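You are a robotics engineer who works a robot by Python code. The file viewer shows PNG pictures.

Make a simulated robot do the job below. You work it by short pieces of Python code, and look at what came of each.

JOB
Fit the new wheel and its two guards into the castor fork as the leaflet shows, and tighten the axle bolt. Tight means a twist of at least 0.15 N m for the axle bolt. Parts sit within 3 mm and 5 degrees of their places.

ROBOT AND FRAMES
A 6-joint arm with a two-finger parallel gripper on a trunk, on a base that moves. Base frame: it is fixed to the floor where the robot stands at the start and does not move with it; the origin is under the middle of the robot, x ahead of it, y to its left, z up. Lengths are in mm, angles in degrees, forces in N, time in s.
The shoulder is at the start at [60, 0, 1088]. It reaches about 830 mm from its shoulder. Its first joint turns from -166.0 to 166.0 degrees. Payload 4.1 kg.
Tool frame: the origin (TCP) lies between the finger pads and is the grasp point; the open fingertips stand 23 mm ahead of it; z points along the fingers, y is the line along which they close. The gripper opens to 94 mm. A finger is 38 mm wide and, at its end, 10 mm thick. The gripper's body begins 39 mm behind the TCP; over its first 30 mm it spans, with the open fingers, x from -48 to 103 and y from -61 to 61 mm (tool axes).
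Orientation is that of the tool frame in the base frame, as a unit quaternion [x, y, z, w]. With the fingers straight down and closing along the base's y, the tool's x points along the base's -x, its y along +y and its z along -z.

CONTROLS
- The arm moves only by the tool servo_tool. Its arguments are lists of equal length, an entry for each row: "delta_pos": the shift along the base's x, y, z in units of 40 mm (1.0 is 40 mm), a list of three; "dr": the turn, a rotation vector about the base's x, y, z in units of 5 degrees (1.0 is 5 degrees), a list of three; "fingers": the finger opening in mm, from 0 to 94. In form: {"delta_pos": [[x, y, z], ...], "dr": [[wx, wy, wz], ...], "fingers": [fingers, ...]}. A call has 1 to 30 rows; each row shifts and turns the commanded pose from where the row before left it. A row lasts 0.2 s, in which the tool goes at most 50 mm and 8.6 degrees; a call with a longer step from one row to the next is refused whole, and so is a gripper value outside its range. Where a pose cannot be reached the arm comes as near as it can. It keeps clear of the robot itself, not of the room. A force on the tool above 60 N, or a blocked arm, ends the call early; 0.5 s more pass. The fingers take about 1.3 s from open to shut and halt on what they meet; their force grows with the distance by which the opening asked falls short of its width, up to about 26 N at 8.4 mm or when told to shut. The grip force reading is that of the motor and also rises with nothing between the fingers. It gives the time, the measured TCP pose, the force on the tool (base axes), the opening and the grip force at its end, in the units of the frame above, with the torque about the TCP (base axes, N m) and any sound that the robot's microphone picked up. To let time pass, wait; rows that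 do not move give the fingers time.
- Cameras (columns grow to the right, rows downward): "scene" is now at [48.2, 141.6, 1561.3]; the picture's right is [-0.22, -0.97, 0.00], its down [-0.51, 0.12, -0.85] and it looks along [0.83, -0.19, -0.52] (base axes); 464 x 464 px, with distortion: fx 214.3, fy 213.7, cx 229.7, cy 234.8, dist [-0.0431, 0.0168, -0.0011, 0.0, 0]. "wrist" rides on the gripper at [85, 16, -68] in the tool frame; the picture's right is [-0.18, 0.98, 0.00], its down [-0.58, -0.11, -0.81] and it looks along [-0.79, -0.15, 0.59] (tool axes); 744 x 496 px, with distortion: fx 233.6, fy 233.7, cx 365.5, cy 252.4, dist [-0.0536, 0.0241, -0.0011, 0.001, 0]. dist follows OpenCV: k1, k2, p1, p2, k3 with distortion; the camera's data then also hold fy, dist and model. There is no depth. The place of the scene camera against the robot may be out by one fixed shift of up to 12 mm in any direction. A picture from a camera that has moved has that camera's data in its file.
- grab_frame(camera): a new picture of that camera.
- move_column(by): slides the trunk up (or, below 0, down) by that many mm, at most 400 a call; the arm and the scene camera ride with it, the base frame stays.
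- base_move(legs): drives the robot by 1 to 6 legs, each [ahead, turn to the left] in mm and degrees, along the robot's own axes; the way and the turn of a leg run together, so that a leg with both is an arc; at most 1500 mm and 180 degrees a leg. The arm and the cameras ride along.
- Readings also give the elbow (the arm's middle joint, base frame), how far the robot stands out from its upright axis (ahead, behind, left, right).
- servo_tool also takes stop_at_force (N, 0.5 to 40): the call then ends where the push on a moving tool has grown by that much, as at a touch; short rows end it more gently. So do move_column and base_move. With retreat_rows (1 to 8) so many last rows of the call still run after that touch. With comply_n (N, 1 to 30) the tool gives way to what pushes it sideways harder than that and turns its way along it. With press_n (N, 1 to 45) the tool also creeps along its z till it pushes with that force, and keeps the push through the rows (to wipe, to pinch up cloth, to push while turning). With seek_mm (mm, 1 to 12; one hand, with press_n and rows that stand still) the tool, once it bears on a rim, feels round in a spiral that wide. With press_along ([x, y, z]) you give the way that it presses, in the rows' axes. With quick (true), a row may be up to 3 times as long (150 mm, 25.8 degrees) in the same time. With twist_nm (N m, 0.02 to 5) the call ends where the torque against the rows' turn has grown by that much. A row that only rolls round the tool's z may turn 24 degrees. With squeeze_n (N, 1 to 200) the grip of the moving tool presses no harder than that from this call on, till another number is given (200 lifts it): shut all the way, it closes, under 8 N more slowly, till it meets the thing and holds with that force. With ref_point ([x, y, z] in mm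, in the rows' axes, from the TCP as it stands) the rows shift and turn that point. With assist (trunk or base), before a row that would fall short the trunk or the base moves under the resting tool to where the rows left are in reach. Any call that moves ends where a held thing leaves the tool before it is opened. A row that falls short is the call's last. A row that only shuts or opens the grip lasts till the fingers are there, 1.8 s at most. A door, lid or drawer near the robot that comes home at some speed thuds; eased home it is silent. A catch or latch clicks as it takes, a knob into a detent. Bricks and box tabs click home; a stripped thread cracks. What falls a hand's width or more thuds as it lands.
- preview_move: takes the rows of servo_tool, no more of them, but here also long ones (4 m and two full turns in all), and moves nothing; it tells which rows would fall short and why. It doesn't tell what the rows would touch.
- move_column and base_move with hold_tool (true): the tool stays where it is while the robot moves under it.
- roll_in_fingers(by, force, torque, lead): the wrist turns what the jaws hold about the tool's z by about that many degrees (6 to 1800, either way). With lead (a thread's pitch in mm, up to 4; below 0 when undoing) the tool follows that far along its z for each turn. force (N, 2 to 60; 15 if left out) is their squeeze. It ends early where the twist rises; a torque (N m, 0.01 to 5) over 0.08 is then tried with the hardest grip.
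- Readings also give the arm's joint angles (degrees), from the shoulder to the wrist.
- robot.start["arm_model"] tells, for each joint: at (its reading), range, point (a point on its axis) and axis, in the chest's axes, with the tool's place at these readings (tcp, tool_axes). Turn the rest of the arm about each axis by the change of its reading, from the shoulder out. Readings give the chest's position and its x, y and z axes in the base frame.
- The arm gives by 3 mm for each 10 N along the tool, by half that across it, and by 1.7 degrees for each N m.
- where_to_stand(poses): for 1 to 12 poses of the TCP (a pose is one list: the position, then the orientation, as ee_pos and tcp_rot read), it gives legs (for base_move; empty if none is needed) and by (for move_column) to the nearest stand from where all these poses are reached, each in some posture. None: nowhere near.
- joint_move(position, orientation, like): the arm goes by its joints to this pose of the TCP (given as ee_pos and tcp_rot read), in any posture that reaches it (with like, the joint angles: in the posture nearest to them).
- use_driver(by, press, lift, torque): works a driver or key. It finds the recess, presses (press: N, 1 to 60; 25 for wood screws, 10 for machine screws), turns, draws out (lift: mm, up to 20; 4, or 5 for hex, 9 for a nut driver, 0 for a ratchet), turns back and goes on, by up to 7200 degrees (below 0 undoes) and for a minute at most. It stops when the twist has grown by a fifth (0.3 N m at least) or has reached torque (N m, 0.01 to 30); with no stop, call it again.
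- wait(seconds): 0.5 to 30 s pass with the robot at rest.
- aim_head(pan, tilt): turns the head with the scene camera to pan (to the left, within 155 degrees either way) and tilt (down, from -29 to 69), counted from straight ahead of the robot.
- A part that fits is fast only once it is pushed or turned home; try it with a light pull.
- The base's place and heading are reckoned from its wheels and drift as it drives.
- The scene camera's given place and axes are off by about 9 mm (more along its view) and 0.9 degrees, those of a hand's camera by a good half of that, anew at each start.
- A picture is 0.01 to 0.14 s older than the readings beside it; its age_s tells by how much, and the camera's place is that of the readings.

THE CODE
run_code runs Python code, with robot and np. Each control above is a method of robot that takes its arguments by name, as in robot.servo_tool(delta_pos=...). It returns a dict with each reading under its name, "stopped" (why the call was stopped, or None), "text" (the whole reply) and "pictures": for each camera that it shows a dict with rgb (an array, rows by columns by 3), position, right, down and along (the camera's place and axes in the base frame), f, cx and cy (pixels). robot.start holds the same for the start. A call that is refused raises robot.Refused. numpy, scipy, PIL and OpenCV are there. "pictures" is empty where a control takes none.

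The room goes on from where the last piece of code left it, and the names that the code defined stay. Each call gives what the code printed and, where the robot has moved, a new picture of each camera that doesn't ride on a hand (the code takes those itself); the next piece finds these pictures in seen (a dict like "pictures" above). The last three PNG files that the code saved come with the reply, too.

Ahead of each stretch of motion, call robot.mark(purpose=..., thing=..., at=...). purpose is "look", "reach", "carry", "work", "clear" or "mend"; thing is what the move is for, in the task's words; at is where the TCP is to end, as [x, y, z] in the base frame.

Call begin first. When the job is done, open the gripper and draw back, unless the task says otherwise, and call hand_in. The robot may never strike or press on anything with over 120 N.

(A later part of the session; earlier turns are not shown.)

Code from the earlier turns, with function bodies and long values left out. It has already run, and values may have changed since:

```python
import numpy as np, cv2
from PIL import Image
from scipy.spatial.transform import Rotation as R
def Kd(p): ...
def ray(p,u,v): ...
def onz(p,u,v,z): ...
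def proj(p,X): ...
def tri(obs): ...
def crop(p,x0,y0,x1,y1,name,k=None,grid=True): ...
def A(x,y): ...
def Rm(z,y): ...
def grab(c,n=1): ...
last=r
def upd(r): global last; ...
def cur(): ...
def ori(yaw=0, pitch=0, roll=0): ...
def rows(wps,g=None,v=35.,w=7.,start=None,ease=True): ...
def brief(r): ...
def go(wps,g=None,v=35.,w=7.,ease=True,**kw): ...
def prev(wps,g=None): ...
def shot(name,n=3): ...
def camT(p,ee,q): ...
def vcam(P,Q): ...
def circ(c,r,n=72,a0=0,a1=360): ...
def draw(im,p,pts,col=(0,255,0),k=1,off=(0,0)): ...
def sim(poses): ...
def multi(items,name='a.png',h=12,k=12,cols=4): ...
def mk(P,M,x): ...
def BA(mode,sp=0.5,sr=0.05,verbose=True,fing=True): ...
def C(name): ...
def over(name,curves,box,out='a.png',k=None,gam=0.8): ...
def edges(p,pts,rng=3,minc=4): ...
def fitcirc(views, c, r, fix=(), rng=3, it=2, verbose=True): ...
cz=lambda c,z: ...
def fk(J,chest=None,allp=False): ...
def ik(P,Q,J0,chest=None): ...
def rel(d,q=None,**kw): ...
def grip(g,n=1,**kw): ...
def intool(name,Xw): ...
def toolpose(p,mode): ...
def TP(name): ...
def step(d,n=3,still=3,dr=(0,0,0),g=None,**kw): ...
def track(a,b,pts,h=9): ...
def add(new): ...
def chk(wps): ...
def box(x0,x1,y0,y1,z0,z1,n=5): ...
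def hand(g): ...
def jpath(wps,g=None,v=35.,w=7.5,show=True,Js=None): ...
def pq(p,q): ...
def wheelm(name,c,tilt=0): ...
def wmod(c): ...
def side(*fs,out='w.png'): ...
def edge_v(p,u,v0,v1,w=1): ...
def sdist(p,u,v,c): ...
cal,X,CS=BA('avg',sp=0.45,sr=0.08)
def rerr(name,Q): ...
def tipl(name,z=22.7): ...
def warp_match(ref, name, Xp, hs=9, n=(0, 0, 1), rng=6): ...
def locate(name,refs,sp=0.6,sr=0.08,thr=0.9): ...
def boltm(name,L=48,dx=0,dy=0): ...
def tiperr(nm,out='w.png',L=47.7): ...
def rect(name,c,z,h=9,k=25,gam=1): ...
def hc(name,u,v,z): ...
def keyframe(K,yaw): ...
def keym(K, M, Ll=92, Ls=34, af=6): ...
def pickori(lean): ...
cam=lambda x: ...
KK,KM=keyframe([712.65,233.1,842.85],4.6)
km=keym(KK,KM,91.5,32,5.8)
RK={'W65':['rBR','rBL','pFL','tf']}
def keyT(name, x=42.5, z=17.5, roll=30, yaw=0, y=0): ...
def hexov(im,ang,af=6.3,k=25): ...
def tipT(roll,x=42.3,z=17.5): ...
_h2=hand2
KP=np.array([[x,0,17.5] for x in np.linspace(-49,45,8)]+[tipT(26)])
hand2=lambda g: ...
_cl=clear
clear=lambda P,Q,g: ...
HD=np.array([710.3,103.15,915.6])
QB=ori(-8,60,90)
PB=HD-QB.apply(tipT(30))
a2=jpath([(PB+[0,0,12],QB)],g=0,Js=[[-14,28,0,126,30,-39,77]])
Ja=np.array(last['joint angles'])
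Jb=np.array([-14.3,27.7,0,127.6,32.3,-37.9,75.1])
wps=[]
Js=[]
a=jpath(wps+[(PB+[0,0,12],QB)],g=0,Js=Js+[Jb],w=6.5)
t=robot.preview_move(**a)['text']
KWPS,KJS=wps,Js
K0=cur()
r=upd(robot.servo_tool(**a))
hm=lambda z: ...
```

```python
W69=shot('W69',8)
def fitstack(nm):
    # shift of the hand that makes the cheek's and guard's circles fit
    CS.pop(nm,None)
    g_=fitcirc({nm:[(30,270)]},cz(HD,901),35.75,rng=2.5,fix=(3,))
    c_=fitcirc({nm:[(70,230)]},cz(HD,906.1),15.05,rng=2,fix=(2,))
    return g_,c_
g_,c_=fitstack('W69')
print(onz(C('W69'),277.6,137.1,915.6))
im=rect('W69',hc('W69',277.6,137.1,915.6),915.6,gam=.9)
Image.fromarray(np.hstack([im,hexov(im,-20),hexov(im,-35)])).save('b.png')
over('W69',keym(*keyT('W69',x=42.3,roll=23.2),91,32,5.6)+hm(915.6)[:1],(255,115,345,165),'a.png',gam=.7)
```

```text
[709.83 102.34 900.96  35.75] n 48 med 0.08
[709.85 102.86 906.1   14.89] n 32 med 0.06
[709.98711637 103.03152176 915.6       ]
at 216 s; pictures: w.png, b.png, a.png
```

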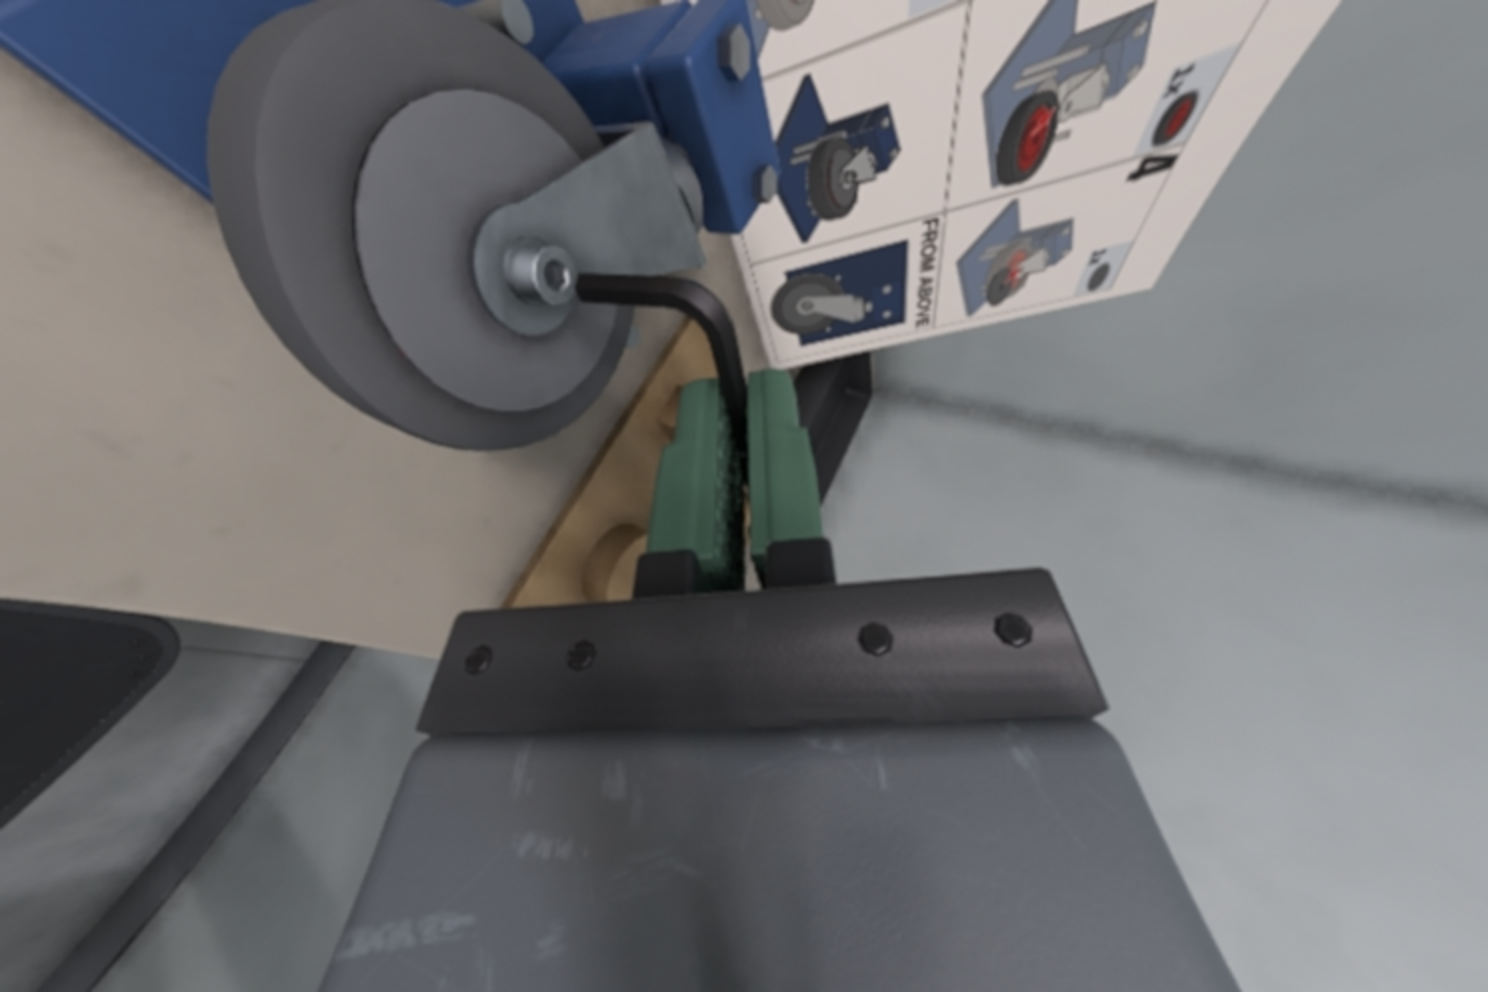

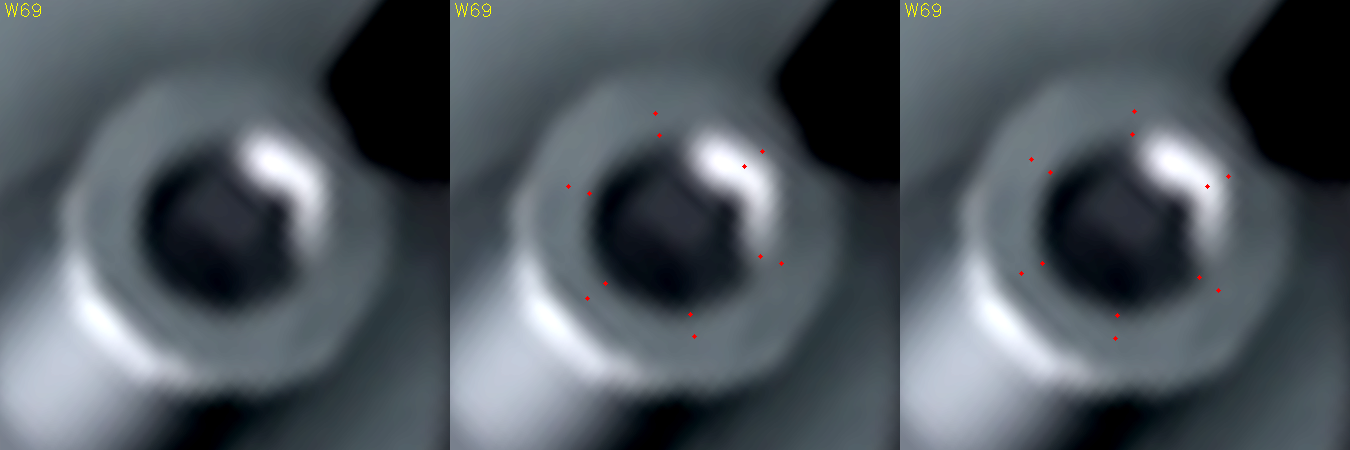

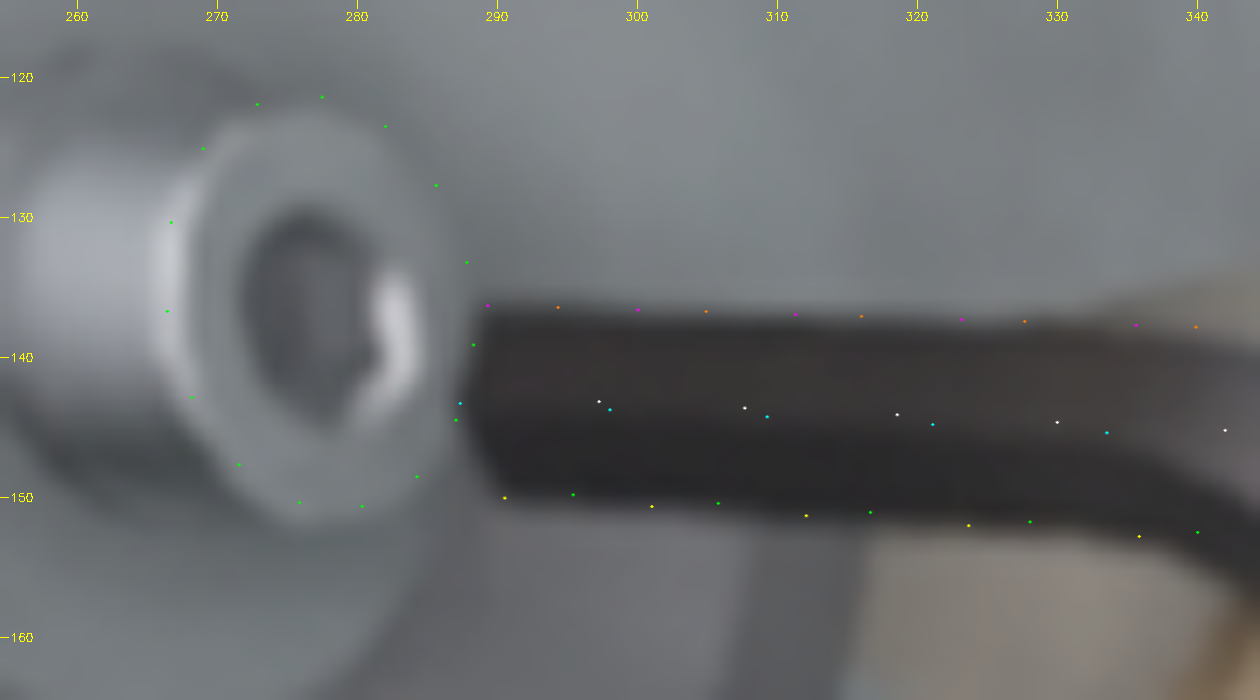

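```python
robot.mark(purpose='work',thing='axle bolt',at=[679,76,948])
KR=23.2;TT=tipT(KR,42.3)
def tipw(nm): P,M=TP(nm);return P+M@TT
def tipmove(nm,tgt,Qn,n=5,still=1,**kw):
    P,M=TP(nm);Q=R.from_matrix(M);t0=P+M@TT;rv=(Qn*Q.inv()).as_rotvec();dp=[];pp=P
    for i in range(1,n+1):
        q_=R.from_rotvec(rv*i/n)*Q;p_=t0+(np.array(tgt)-t0)*i/n-q_.apply(TT);dp.append(((p_-pp)/40).tolist());pp=p_
    r=upd(robot.servo_tool(delta_pos=dp+[[0,0,0]]*still,dr=[(np.degrees(rv)/5/n).tolist()]*n+[[0,0,0]]*still,fingers=[0]*(n+still),**kw));brief(r);return r
QB=ori(-31,90-KR,90)
H69=np.array([709.95,102.9,915.6])
r=tipmove('W69',H69+[0,0,4],QB,n=6)
W70=shot('W70',5);print(rerr('W70',QB));g_,c_=fitstack('W70');print('tip',tipw('W70').round(2))
over('W70',keym(*keyT('W70',x=42.3,roll=KR),91,32,5.6)+[circ(cz(c_,915.6),6.3,20)],(255,115,345,170),'w.png',gam=.7)
```

```text
t 218.1 pos [675.5, 74.3, 958.3] q [0.726, 0.413, 0.27, 0.479] F [0.4, 0.9, -0.4] M [-0.01, 0.01, 0.04] g 5.8 26.2 J [-25.2, 34.9, 0.0, 122.1, 67.7, -55.7, 66.6] stop None {"joints allow a turn about the tool's z of": [100.0, -230.0]}
[ 0.19803724 -0.03733652 -0.1476296 ]
[709.75 103.6  903.69  35.75] n 41 med 0.14
[711.85 101.42 906.1   16.73] n 27 med 0.34
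tip [710.61 102.39 919.65]
at 218 s; pictures: scene, w.png
```

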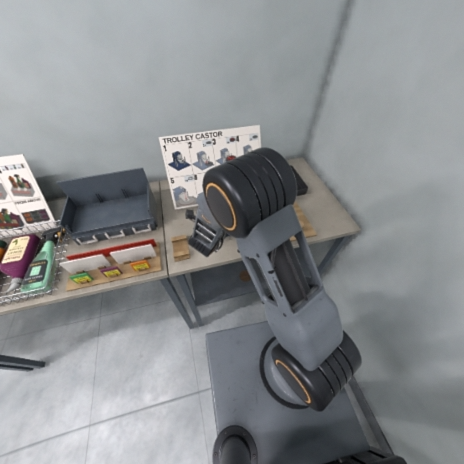

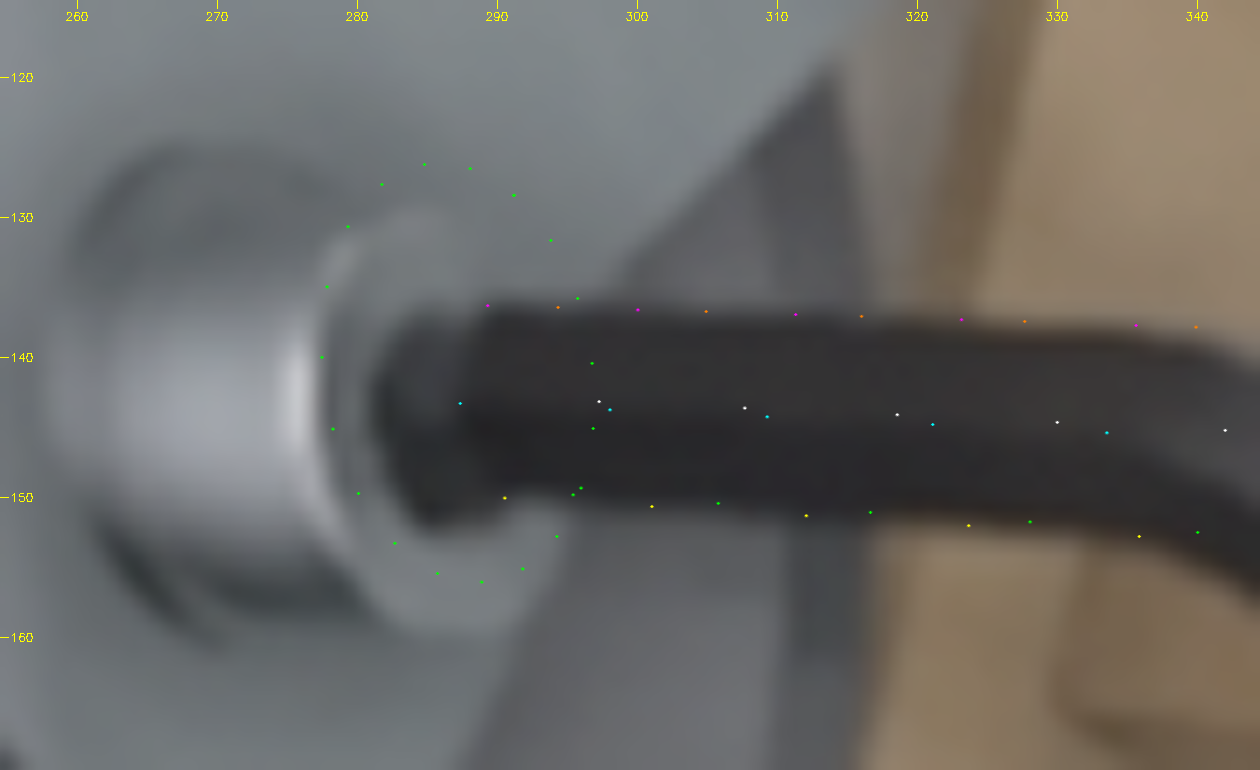

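```python
print(onz(C('W70'),286.4,144.3,915.6))
def fitstack(nm,c0=None):
    c0=HD if c0 is None else c0
    g_=fitcirc({nm:[(20,290)]},cz(c0,901),35.75,rng=5,fix=(3,),it=4)
    c_=fitcirc({nm:[(60,250)]},g_[:3]+[0,0.4,5.1],14.95,rng=2,fix=(2,),it=3)
    return g_,c_
g_,c_=fitstack('W69');g_,c_=fitstack('W70',onz(C('W70'),286.4,144.3,915.6))
over('W70',[circ(g_[:3],35.75),circ(c_[:3],15,36),circ(c_[:3]+[0,0,9.5],6.3,20)],(150,20,400,250),'w.png',gam=.7)
```

```text
[710.31928949 101.72864838 915.6       ]
[709.83 102.36 900.99  35.75] n 54 med 0.08
[709.88 102.85 906.09  14.9 ] n 38 med 0.07
[709.63 101.8  901.64  35.75] n 54 med 0.2
[709.62 102.12 906.74  14.89] n 38 med 0.0
at 218 s; pictures: w.png
```

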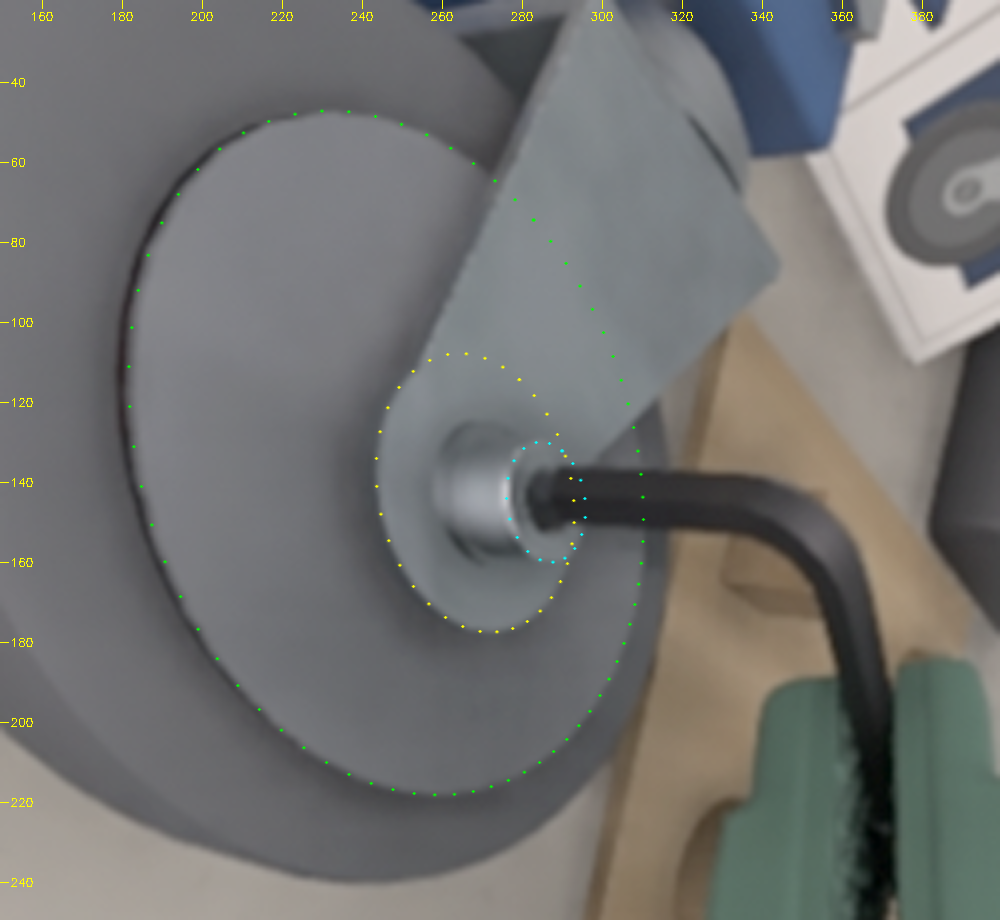

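```python
def keylook(nm,out='w.png',n=4):
    shot(nm,n);g_,c_=fitstack(nm,tipw(nm));h_=c_[:3]+[0.1,0.05,9.5];t_=tipw(nm)
    P,M=TP(nm);zt=M[:,2]
    print(nm,'head',h_.round(2),'tip',t_.round(2),'head-tip',(h_-t_).round(2),'psi',np.degrees(np.arctan2(zt[1],zt[0])).round(1),'arm dir',keyT(nm,roll=KR)[1][:,1].round(3))
    over(nm,keym(*keyT(nm,x=42.3,roll=KR),91,32,5.6)[1:4]+[circ(h_,6.3,20)],(258,118,378,190),out,gam=.7)
    return h_,t_
r=step([-0.75,-0.25,-2.8],n=3,still=2)
h_,t_=keylook('W71')
```

```text
t 219.2 pos [673.9, 75.7, 955.9] q [0.726, 0.413, 0.271, 0.478] F [-0.6, -1.0, 0.0] M [-0.04, -0.01, 0.02] g 5.8 25.6 J [-25.2, 35.2, 0.0, 122.3, 67.3, -55.9, 67.2] stop None {'mean force': [0.07, 0.04, -0.37], "joints allow a turn about the tool's z of": [100.0, -240.0]}
[709.72 102.9  901.71  35.75] n 54 med 0.2
[709.73 103.17 906.81  14.89] n 38 med 0.08
W71 head [709.83 103.22 916.31] tip [709.29 102.93 917.16] head-tip [ 0.54  0.29 -0.85] psi -30.9 arm dir [-0.001 -0.002 -1.   ]
at 219 s; pictures: scene, w.png
```

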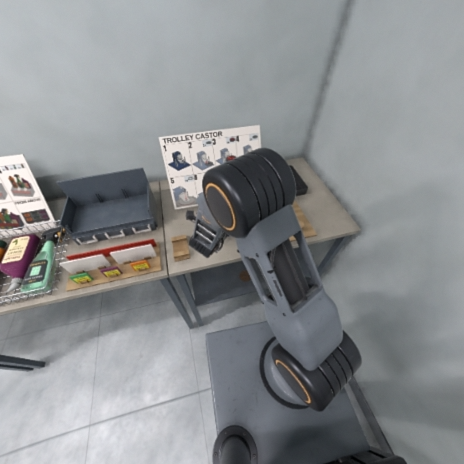

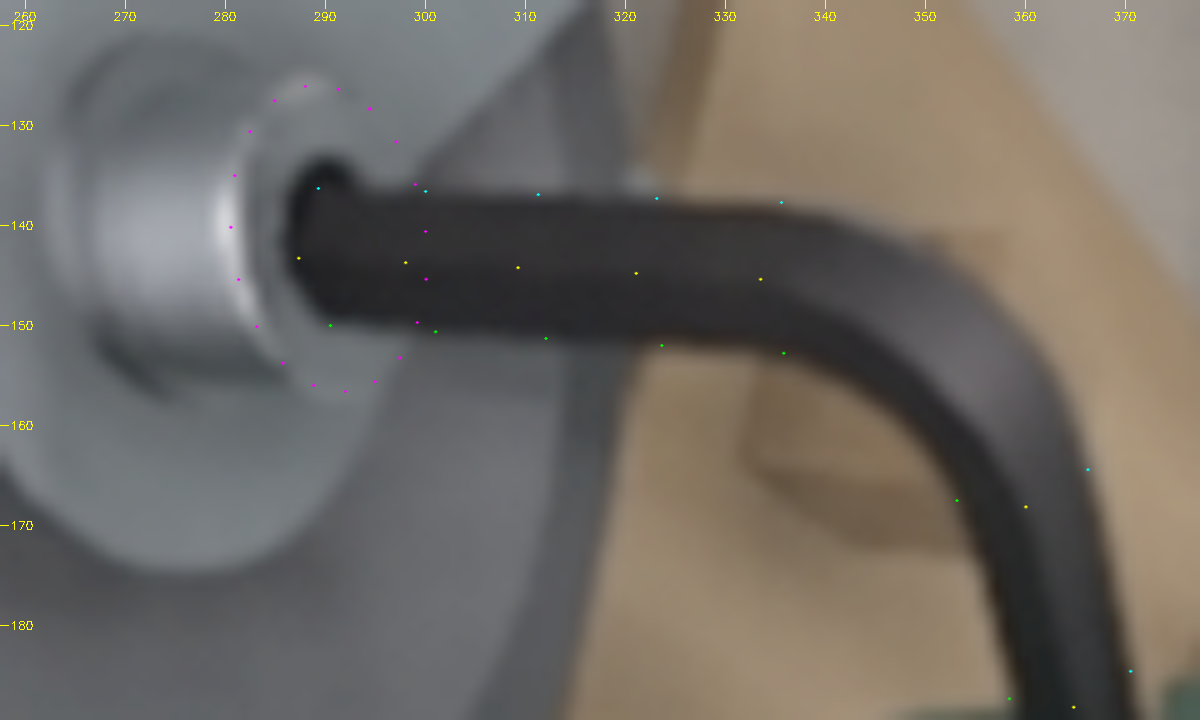

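```python
r=step([0.33,0.17,-0.4],n=1,still=2)
h_,t_=keylook('W72','a.png')
if np.linalg.norm((h_-t_)[:2])<0.45:
    r=step([0,0,-2.5],n=4,still=3,stop_at_force=4)
    h_,t_=keylook('W73','b.png')
```

```text
t 219.9 pos [673.9, 75.7, 956.0] q [0.726, 0.413, 0.271, 0.478] F [0.9, 0.7, -1.1] M [-0.02, 0.01, -0.03] g 5.8 26.5 J [-25.2, 35.2, 0.0, 122.3, 67.3, -55.9, 67.2] stop None {'mean force': [0.04, 0.0, 0.22], "joints allow a turn about the tool's z of": [100.0, -240.0]}
[709.7  102.87 901.78  35.75] n 54 med 0.21
[709.7  103.16 906.88  14.88] n 38 med 0.08
W72 head [709.8  103.21 916.38] tip [709.29 102.99 917.25] head-tip [ 0.51  0.22 -0.87] psi -30.9 arm dir [-0.001 -0.002 -1.   ]
at 220 s; pictures: scene, w.png, a.png
```

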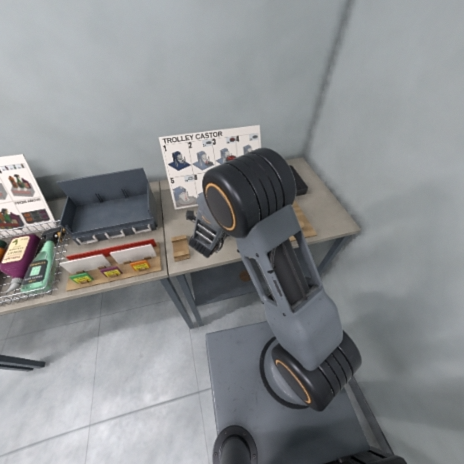

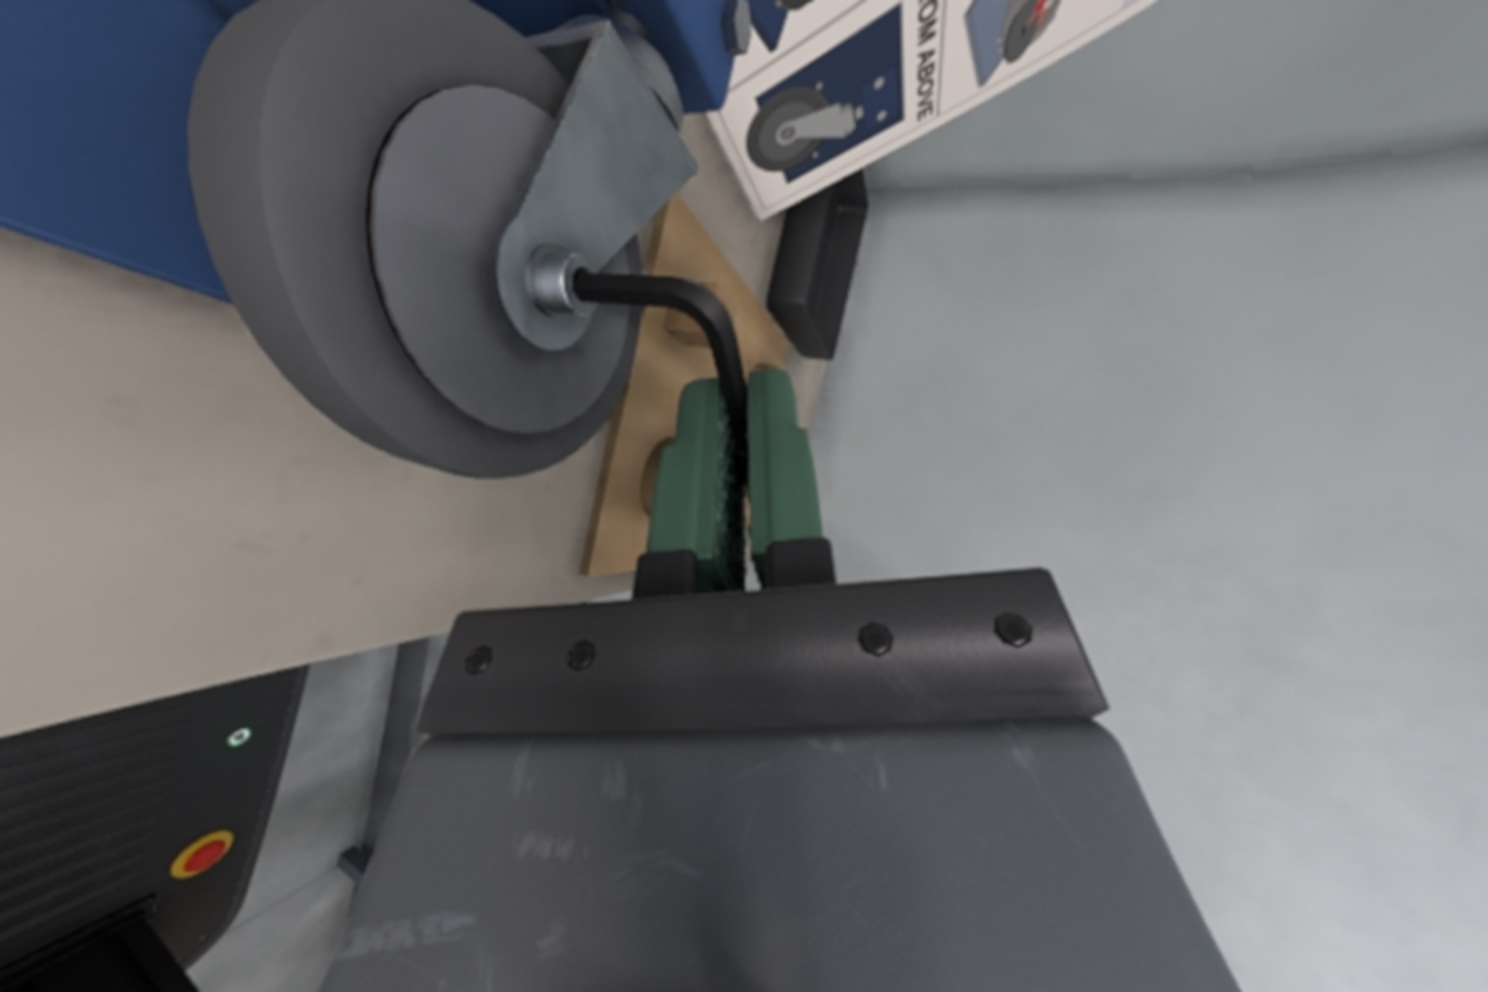

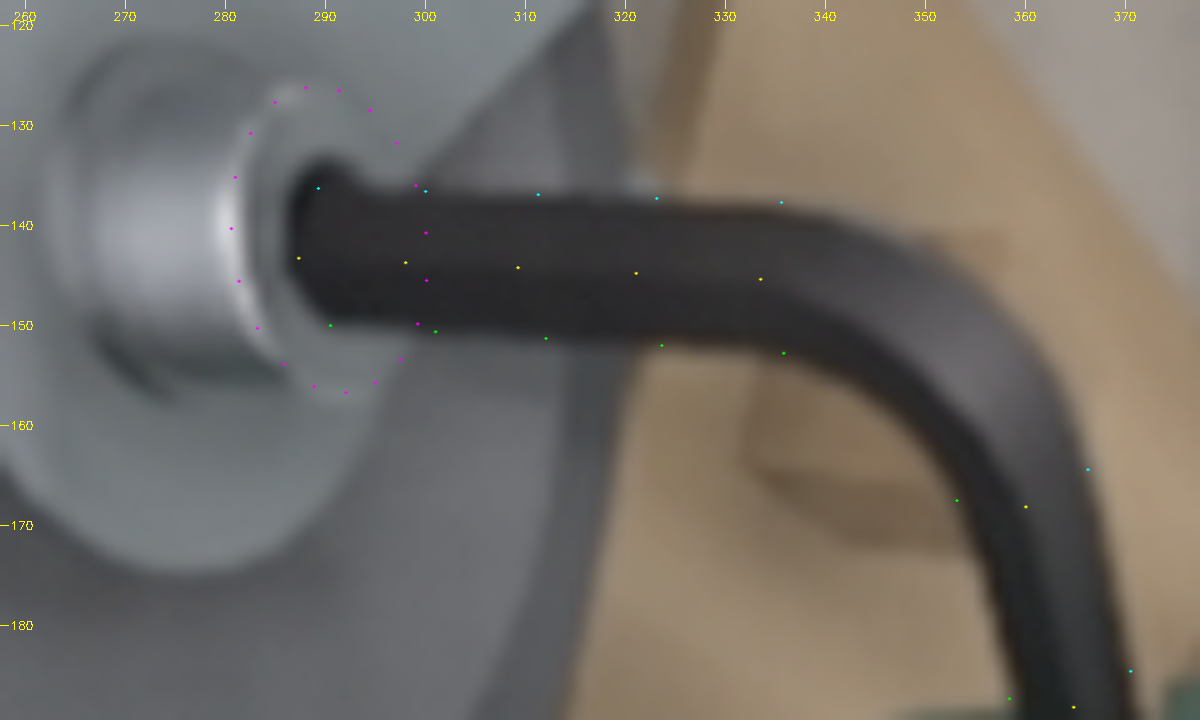

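```python
r=step([0.35,0.2,-0.9],n=1,still=3)
h_,t_=keylook('W73','w.png')
```

```text
t 220.8 pos [674.6, 75.1, 955.1] q [0.727, 0.412, 0.27, 0.479] F [0.2, -0.6, 1.6] M [-0.01, -0.03, -0.03] g 5.8 26.4 J [-25.2, 35.5, 0.0, 122.1, 67.2, -56.0, 67.4] stop None {'mean force': [-0.12, -0.55, 0.45], "joints allow a turn about the tool's z of": [100.0, -240.0]}
[709.88 102.59 901.91  35.75] n 54 med 0.26
[709.91 102.87 907.01  14.9 ] n 38 med 0.08
W73 head [710.01 102.92 916.51] tip [709.97 102.99 915.94] head-tip [ 0.04 -0.07  0.57] psi -30.9 arm dir [-0.002 -0.002 -1.   ]
at 221 s; pictures: scene, w.png
```

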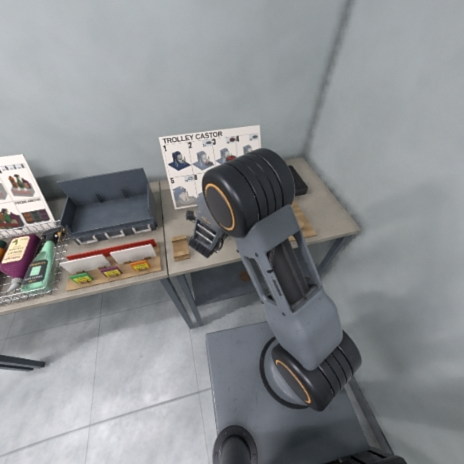

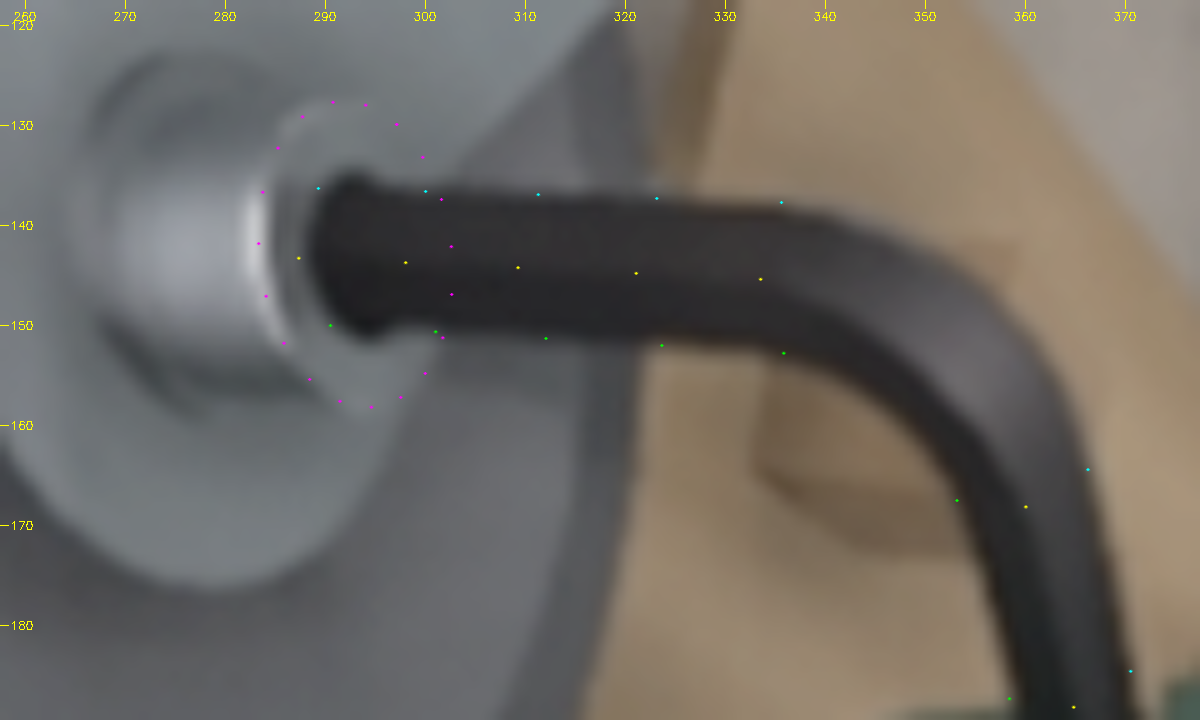

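```python
r=step([0,0,-3.2],n=6,still=3,stop_at_force=3.5)
h_,t_=keylook('W74','w.png')
```

```text
t 222.8 pos [674.1, 75.1, 950.3] q [0.725, 0.414, 0.271, 0.479] F [0.5, -0.6, -0.1] M [0.02, 0.0, 0.0] g 5.8 26.1 J [-25.3, 36.1, 0.0, 122.0, 66.9, -56.2, 67.8] stop None {'mean force': [-0.49, -0.37, -0.5], "joints allow a turn about the tool's z of": [100.0, -240.0]}
[709.66 102.37 901.11  35.75] n 53 med 0.24
[709.72 102.57 906.21  14.91] n 38 med 0.07
W74 head [709.82 102.62 915.71] tip [709.4  102.93 911.45] head-tip [ 0.42 -0.31  4.26] psi -31.0 arm dir [-0.002 -0.001 -1.   ]
at 223 s; pictures: scene, w.png
```

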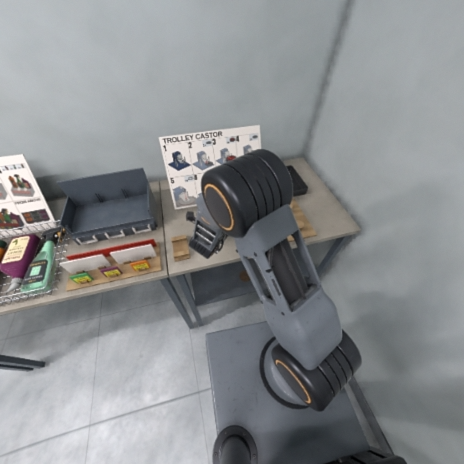

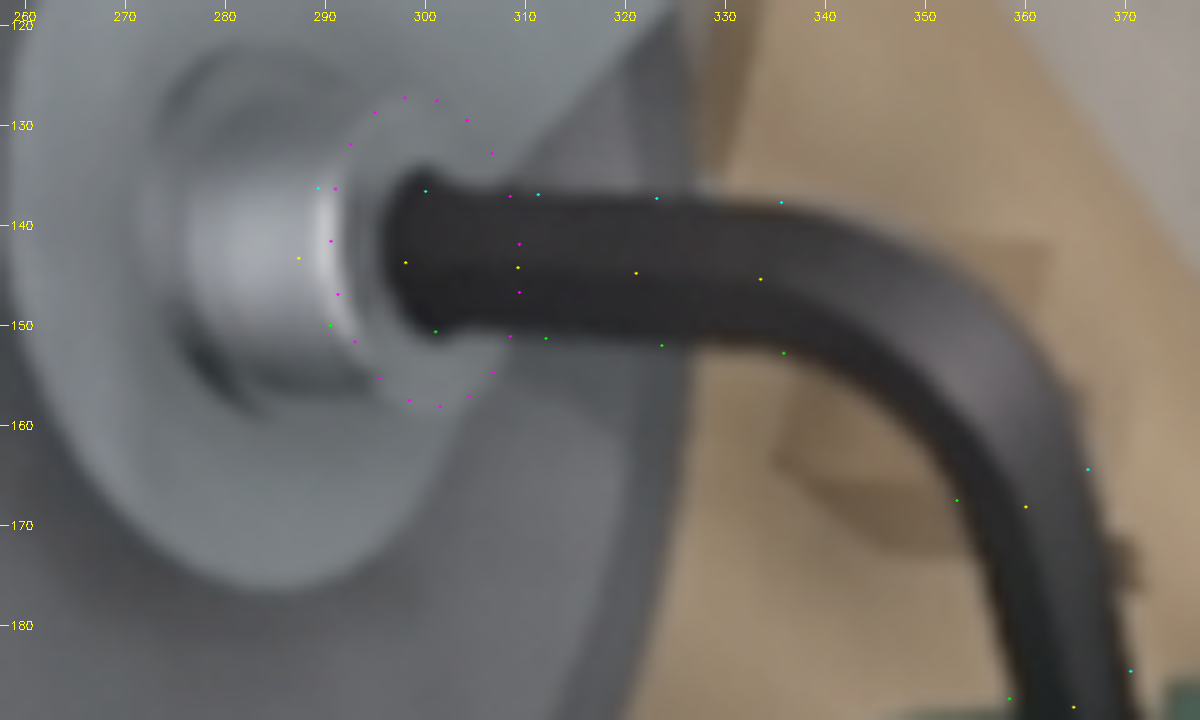

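```python
def tq(r):
    d=-R.from_quat(r['tcp_rot']).apply(TT)/1000
    return round(float(r['moment'][2]+np.cross(d,r['ft_force'])[2]),3)
def turn(deg,per=2.,lim=0.35,dz=0):
    n=int(np.ceil(abs(deg)/per));P,Q=cur();t0=P+Q.apply(TT);dp=[];pp=P
    for i in range(1,n+1):
        q_=R.from_euler('z',-deg*i/n,degrees=True)*Q;p_=t0+[0,0,dz*min(1,i/2)]-q_.apply(TT);dp.append(((p_-pp)/40).tolist());pp=p_
    kw=dict(twist_nm=lim) if lim else {}
    r=upd(robot.servo_tool(delta_pos=dp,dr=[[0,0,-deg/n/5]]*n,fingers=[0]*n,**kw));brief(r);print('torque about the bolt',tq(r));return r
r=turn(14,dz=-0.3)
h_,t_=keylook('W75','w.png')
```

```text
t 225.2 pos [668.5, 83.9, 951.6] q [0.769, 0.327, 0.207, 0.509] F [0.6, -4.1, 1.3] M [-0.03, 0.07, 0.29] g 5.8 26.2 J [-29.2, 39.2, 0.0, 114.5, 86.6, -62.1, 60.4] stop None {"joints allow a turn about the tool's z of": [110.0, -230.0]}
torque about the bolt 0.468
[709.54 102.65 901.77  35.75] n 51 med 0.29
[709.53 102.86 906.87  14.91] n 38 med 0.08
W75 head [709.63 102.91 916.37] tip [709.61 102.52 912.38] head-tip [0.02 0.39 3.99] psi -44.6 arm dir [-0.01  -0.009 -1.   ]
at 225 s; pictures: scene, w.png
```

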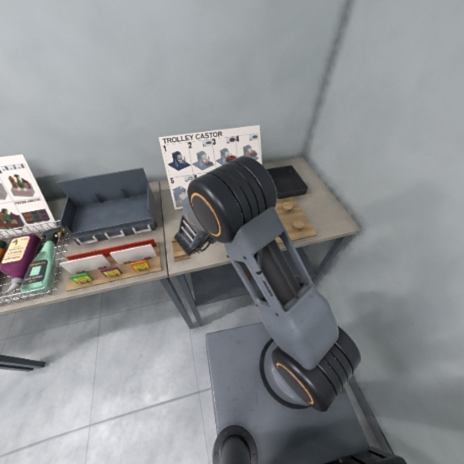

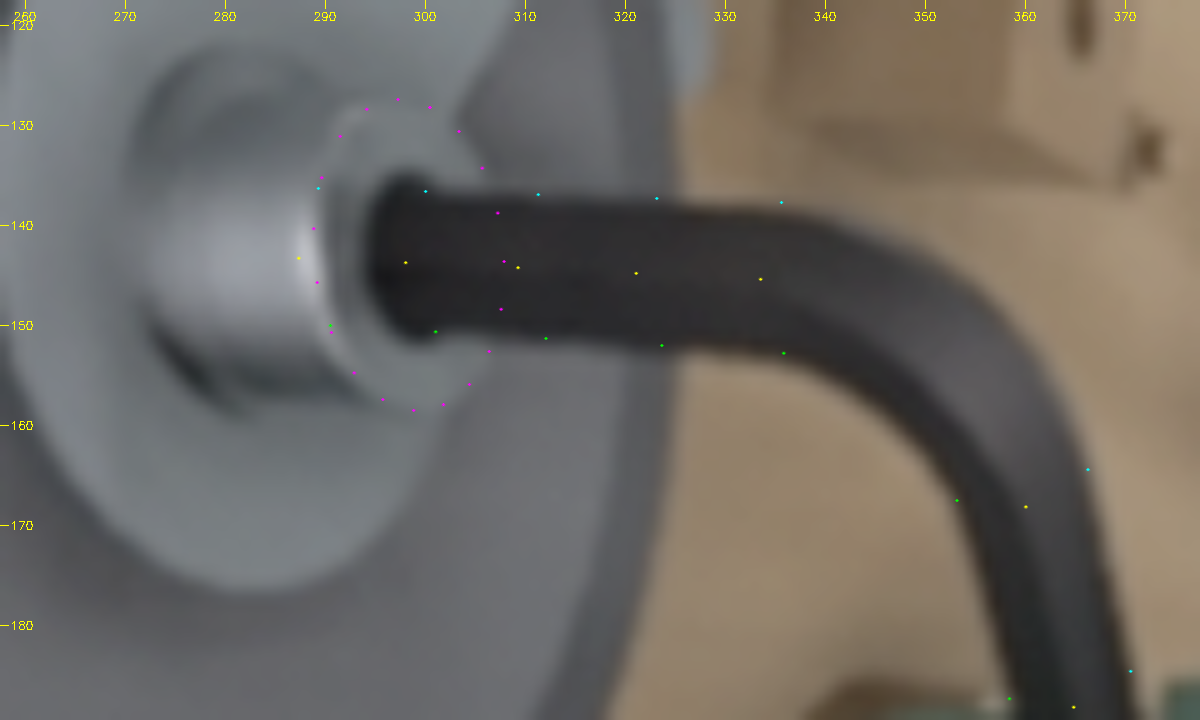

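```python
r=upd(robot.wait(seconds=0.5));brief(r);print(tq(r))
r=turn(-3,per=1.5,lim=None)
```

```text
t 225.7 pos [668.4, 83.9, 951.5] q [0.769, 0.327, 0.207, 0.509] F [0.2, -3.2, 1.0] M [-0.02, 0.06, 0.25] g 5.8 26.0 J [-29.2, 39.3, 0.0, 114.5, 86.6, -62.2, 60.4] stop None {'mean force': [0.33, -3.48, 1.7]}
0.384
t 226.4 pos [669.3, 82.7, 949.8] q [0.762, 0.34, 0.222, 0.504] F [-1.8, -1.3, 0.1] M [0.0, 0.03, 0.01] g 5.8 26.3 J [-28.6, 38.7, 0.0, 116.1, 83.2, -61.0, 62.2] stop None {"joints allow a turn about the tool's z of": [110.0, -230.0]}
torque about the bolt 0.025
at 226 s; pictures: scene
```

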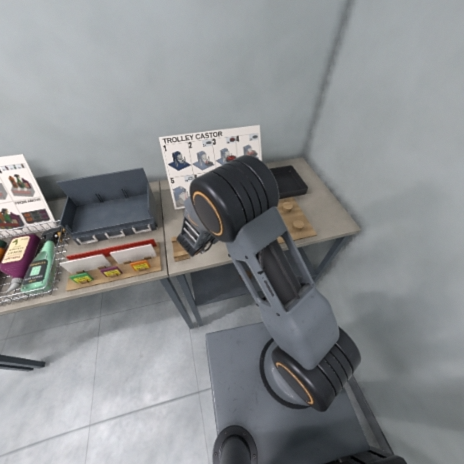

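```python
robot.mark(purpose='carry',thing='hex key',at=[670.7,225.5,860])
r=step([0,0,18],n=5,still=0,stop_at_force=8)
h_,t_=keylook('W76')
a=jpath(KWPS[::-1]+[K0],g=0,Js=list(KJS[::-1])+[[-18.7,44.3,0,89.5,28.6,47.5,166.4]],w=6.5)
print(len(a['dr']))
print(robot.preview_move(**a)['text'])
```

```text
t 227.7 pos [669.3, 82.6, 968.3] q [0.762, 0.34, 0.222, 0.504] F [0.3, -0.4, -1.3] M [-0.01, -0.01, 0.02] g 5.8 26.3 J [-28.6, 35.9, 0.0, 116.6, 84.4, -60.8, 59.7] stop None {"joints allow a turn about the tool's z of": [110.0, -230.0]}
[708.67 102.16 901.46  35.75] n 52 med 0.17
[708.6  102.52 906.56  14.89] n 38 med 0.07
W76 head [708.7  102.57 916.06] tip [708.95 102.81 929.66] head-tip [ -0.25  -0.24 -13.6 ] psi -42.2 arm dir [-0.002 -0.004 -1.   ]
wp [-15.   26.3   0.  121.9  31.7 -25.1  88.8] 0.0
wp [-16.3  28.4   0.  110.4  30.4   0.5 116.5] 0.0
wp [-17.6  34.9   0.   99.   29.5  26.2 143.6] 0.0
wp [-18.9  44.6   0.   89.1  28.6  47.6 166.6] 0.0
[675.  81. 972.] [-28.  35.   0. 117.  82. -60.  60.] {'base': 107.6, 'wheel': 34.6, 'bolt': 18.0, 'jig': 45.0, 'xmax': 717.0}
[685.  77. 980.] [-26.  34.   0. 118.  75. -58.  62.] {'base': 116.2, 'wheel': 43.2, 'bolt': 27.0, 'jig': 42.0, 'xmax': 725.0}
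[699.  75. 990.] [-24.  32.   0. 119.  66. -54.  64.] {'base': 127.3, 'wheel': 54.3, 'bolt': 42.0, 'jig': 45.0, 'xmax': 737.0}
[710.  76. 998.] [-21.  30.   0. 120.  57. -49.  67.] {'base': 136.3, 'wheel': 63.3, 'bolt': 54.0, 'jig': 52.0, 'xmax': 744.0}
[ 717.   78. 1003.] [-19.  29.   0. 121.  47. -44.  72.] {'base': 141.9, 'wheel': 68.9, 'bolt': 61.0, 'jig': 57.0, 'xmax': 747.0}
[ 719.   83. 1002.] [-17.  27.   0. 122.  39. -38.  77.] {'base': 142.2, 'wheel': 69.2, 'bolt': 62.0, 'jig': 58.0, 'xmax': 748.0}
[716.  88. 995.] [-15.  27.   0. 122.  34. -31.  83.] {'base': 136.7, 'wheel': 63.7, 'bolt': 58.0, 'jig': 57.0, 'xmax': 744.0}
[709.  93. 984.] [-15.  26.   0. 122.  32. -26.  88.] {'base': 128.3, 'wheel': 55.3, 'bolt': 46.0, 'jig': 57.0, 'xmax': 738.0}
[705. 101. 976.] [-15.  26.   0. 121.  31. -21.  93.] {'base': 122.2, 'wheel': 49.2, 'bolt': 33.0, 'jig': 56.0, 'xmax': 733.0}
[707. 112. 975.] [-15.  27.   0. 119.  31. -16.  98.] {'base': 118.0, 'wheel': 45.0, 'bolt': 29.0, 'jig': 53.0, 'xmax': 736.0}
[712. 124. 977.] [-16.  27.   0. 117.  31. -11. 104.] {'base': 116.3, 'wheel': 43.3, 'bolt': 28.0, 'jig': 52.0, 'xmax': 741.0}
[717. 137. 980.] [-16.  28.   0. 114.  31.  -6. 110.] {'base': 116.5, 'wheel': 43.5, 'bolt': 26.0, 'jig': 53.0, 'xmax': 748.0}
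[721. 149. 982.] [-16.  28.   0. 111.  30.  -1. 115.] {'base': 116.2, 'wheel': 43.2, 'bolt': 27.0, 'jig': 55.0, 'xmax': 759.0}
[720. 160. 981.] [-17.  29.   0. 109.  30.   5. 121.] {'base': 113.8, 'wheel': 40.8, 'bolt': 33.0, 'jig': 57.0, 'xmax': 768.0}
[718. 170. 977.] [-17.  30.   0. 106.  30.  10. 126.] {'base': 109.8, 'wheel': 36.8, 'bolt': 42.0, 'jig': 61.0, 'xmax': 776.0}
[715. 180. 972.] [-17.  31.   0. 104.  30.  15. 131.] {'base': 105.0, 'wheel': 33.0, 'bolt': 53.0, 'jig': 68.0, 'xmax': 783.0}
[711. 188. 966.] [-17.  33.   0. 102.  30.  20. 137.] {'base': 100.3, 'wheel': 35.0, 'bolt': 62.0, 'jig': 76.0, 'xmax': 788.0}
[706. 196. 959.] [-18.  34.   0. 100.  30.  25. 142.] {'base': 96.1, 'wheel': 42.6, 'bolt': 59.0, 'jig': 84.0, 'xmax': 792.0}
[700. 204. 952.] [-18.  36.   0.  98.  29.  29. 147.] {'base': 92.3, 'wheel': 49.8, 'bolt': 60.0, 'jig': 86.0, 'xmax': 794.0}
[694. 211. 944.] [-18.  38.   0.  95.  29.  34. 152.] {'base': 87.7, 'wheel': 55.1, 'bolt': 62.0, 'jig': 81.0, 'xmax': 794.0}
[687. 216. 935.] [-18.  40.   0.  93.  29.  39. 157.] {'base': 80.1, 'wheel': 51.9, 'bolt': 63.0, 'jig': 76.0, 'xmax': 792.0}
[679. 222. 924.] [-19.  42.   0.  91.  29.  43. 162.] {'base': 71.1, 'wheel': 47.2, 'bolt': 64.0, 'jig': 73.0, 'xmax': 788.0}
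[673. 225. 917.] [-19.  44.   0.  90.  29.  46. 165.] {'base': 64.8, 'wheel': 41.9, 'bolt': 65.0, 'jig': 65.0, 'xmax': 787.0}
[670. 226. 913.] [-19.  45.   0.  89.  29.  48. 167.] {'base': 61.8, 'wheel': 39.1, 'bolt': 65.0, 'jig': 61.0, 'xmax': 785.0}
24
every row is in reach
at 228 s; pictures: scene, w.png
```

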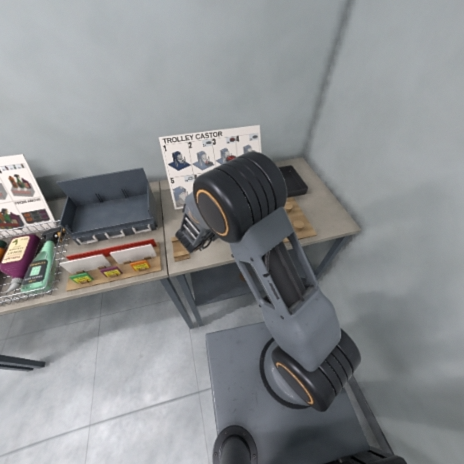

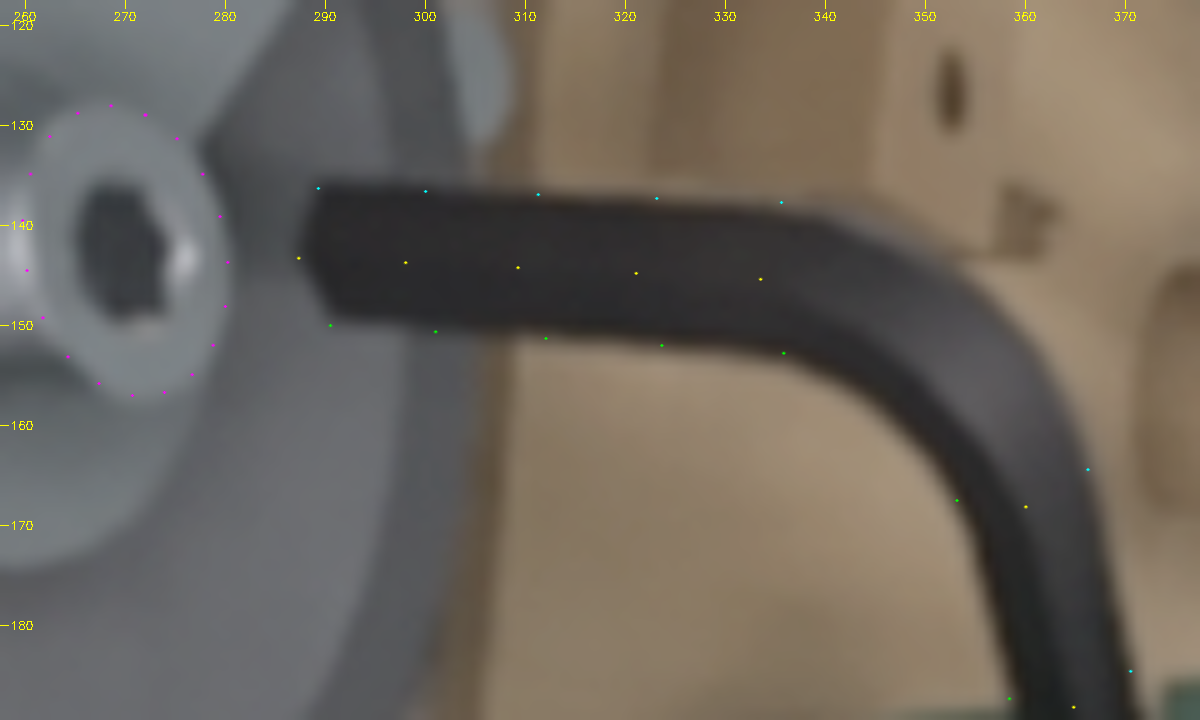

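```python
r=upd(robot.servo_tool(**a));brief(r)
shot('W77',4)
kT=keyT('W77',x=42.3,roll=KR)
print(kT[0].round(2), kT[1].round(3), KK, KM.round(3))
try:
    print(locate('W77',RK))
except Exception as e: print('loc',e)
over('W77',keym(*keyT('W77',x=42.3,roll=KR),91,32,5.6)+km,(130,20,620,400),'w.png',gam=.8)
```

```text
t 233.0 pos [668.8, 226.5, 912.8] q [0.977, 0.108, -0.021, -0.182] F [0.1, -0.3, 0.0] M [-0.02, 0.02, -0.01] g 5.8 26.6 J [-18.6, 44.5, 0.0, 89.3, 28.9, 47.6, 166.2] stop None {"joints allow a turn about the tool's z of": [0.0, -330.0]}
[709.35 240.97 896.68] [[ 0.976 -0.218 -0.008]
 [ 0.218  0.975  0.038]
 [-0.001 -0.039  0.999]] [712.65 233.1  842.85] [[ 0.997 -0.08   0.   ]
 [ 0.08   0.997  0.   ]
 [ 0.     0.     1.   ]]
W77 n 2 shift [ 1.92 -0.98  0.45 -0.03 -0.03  0.02] res [-0.1 -0.1  0.2  0.1] TCP [671.37 224.65 913.52]
None
at 233 s; pictures: scene, w.png
```

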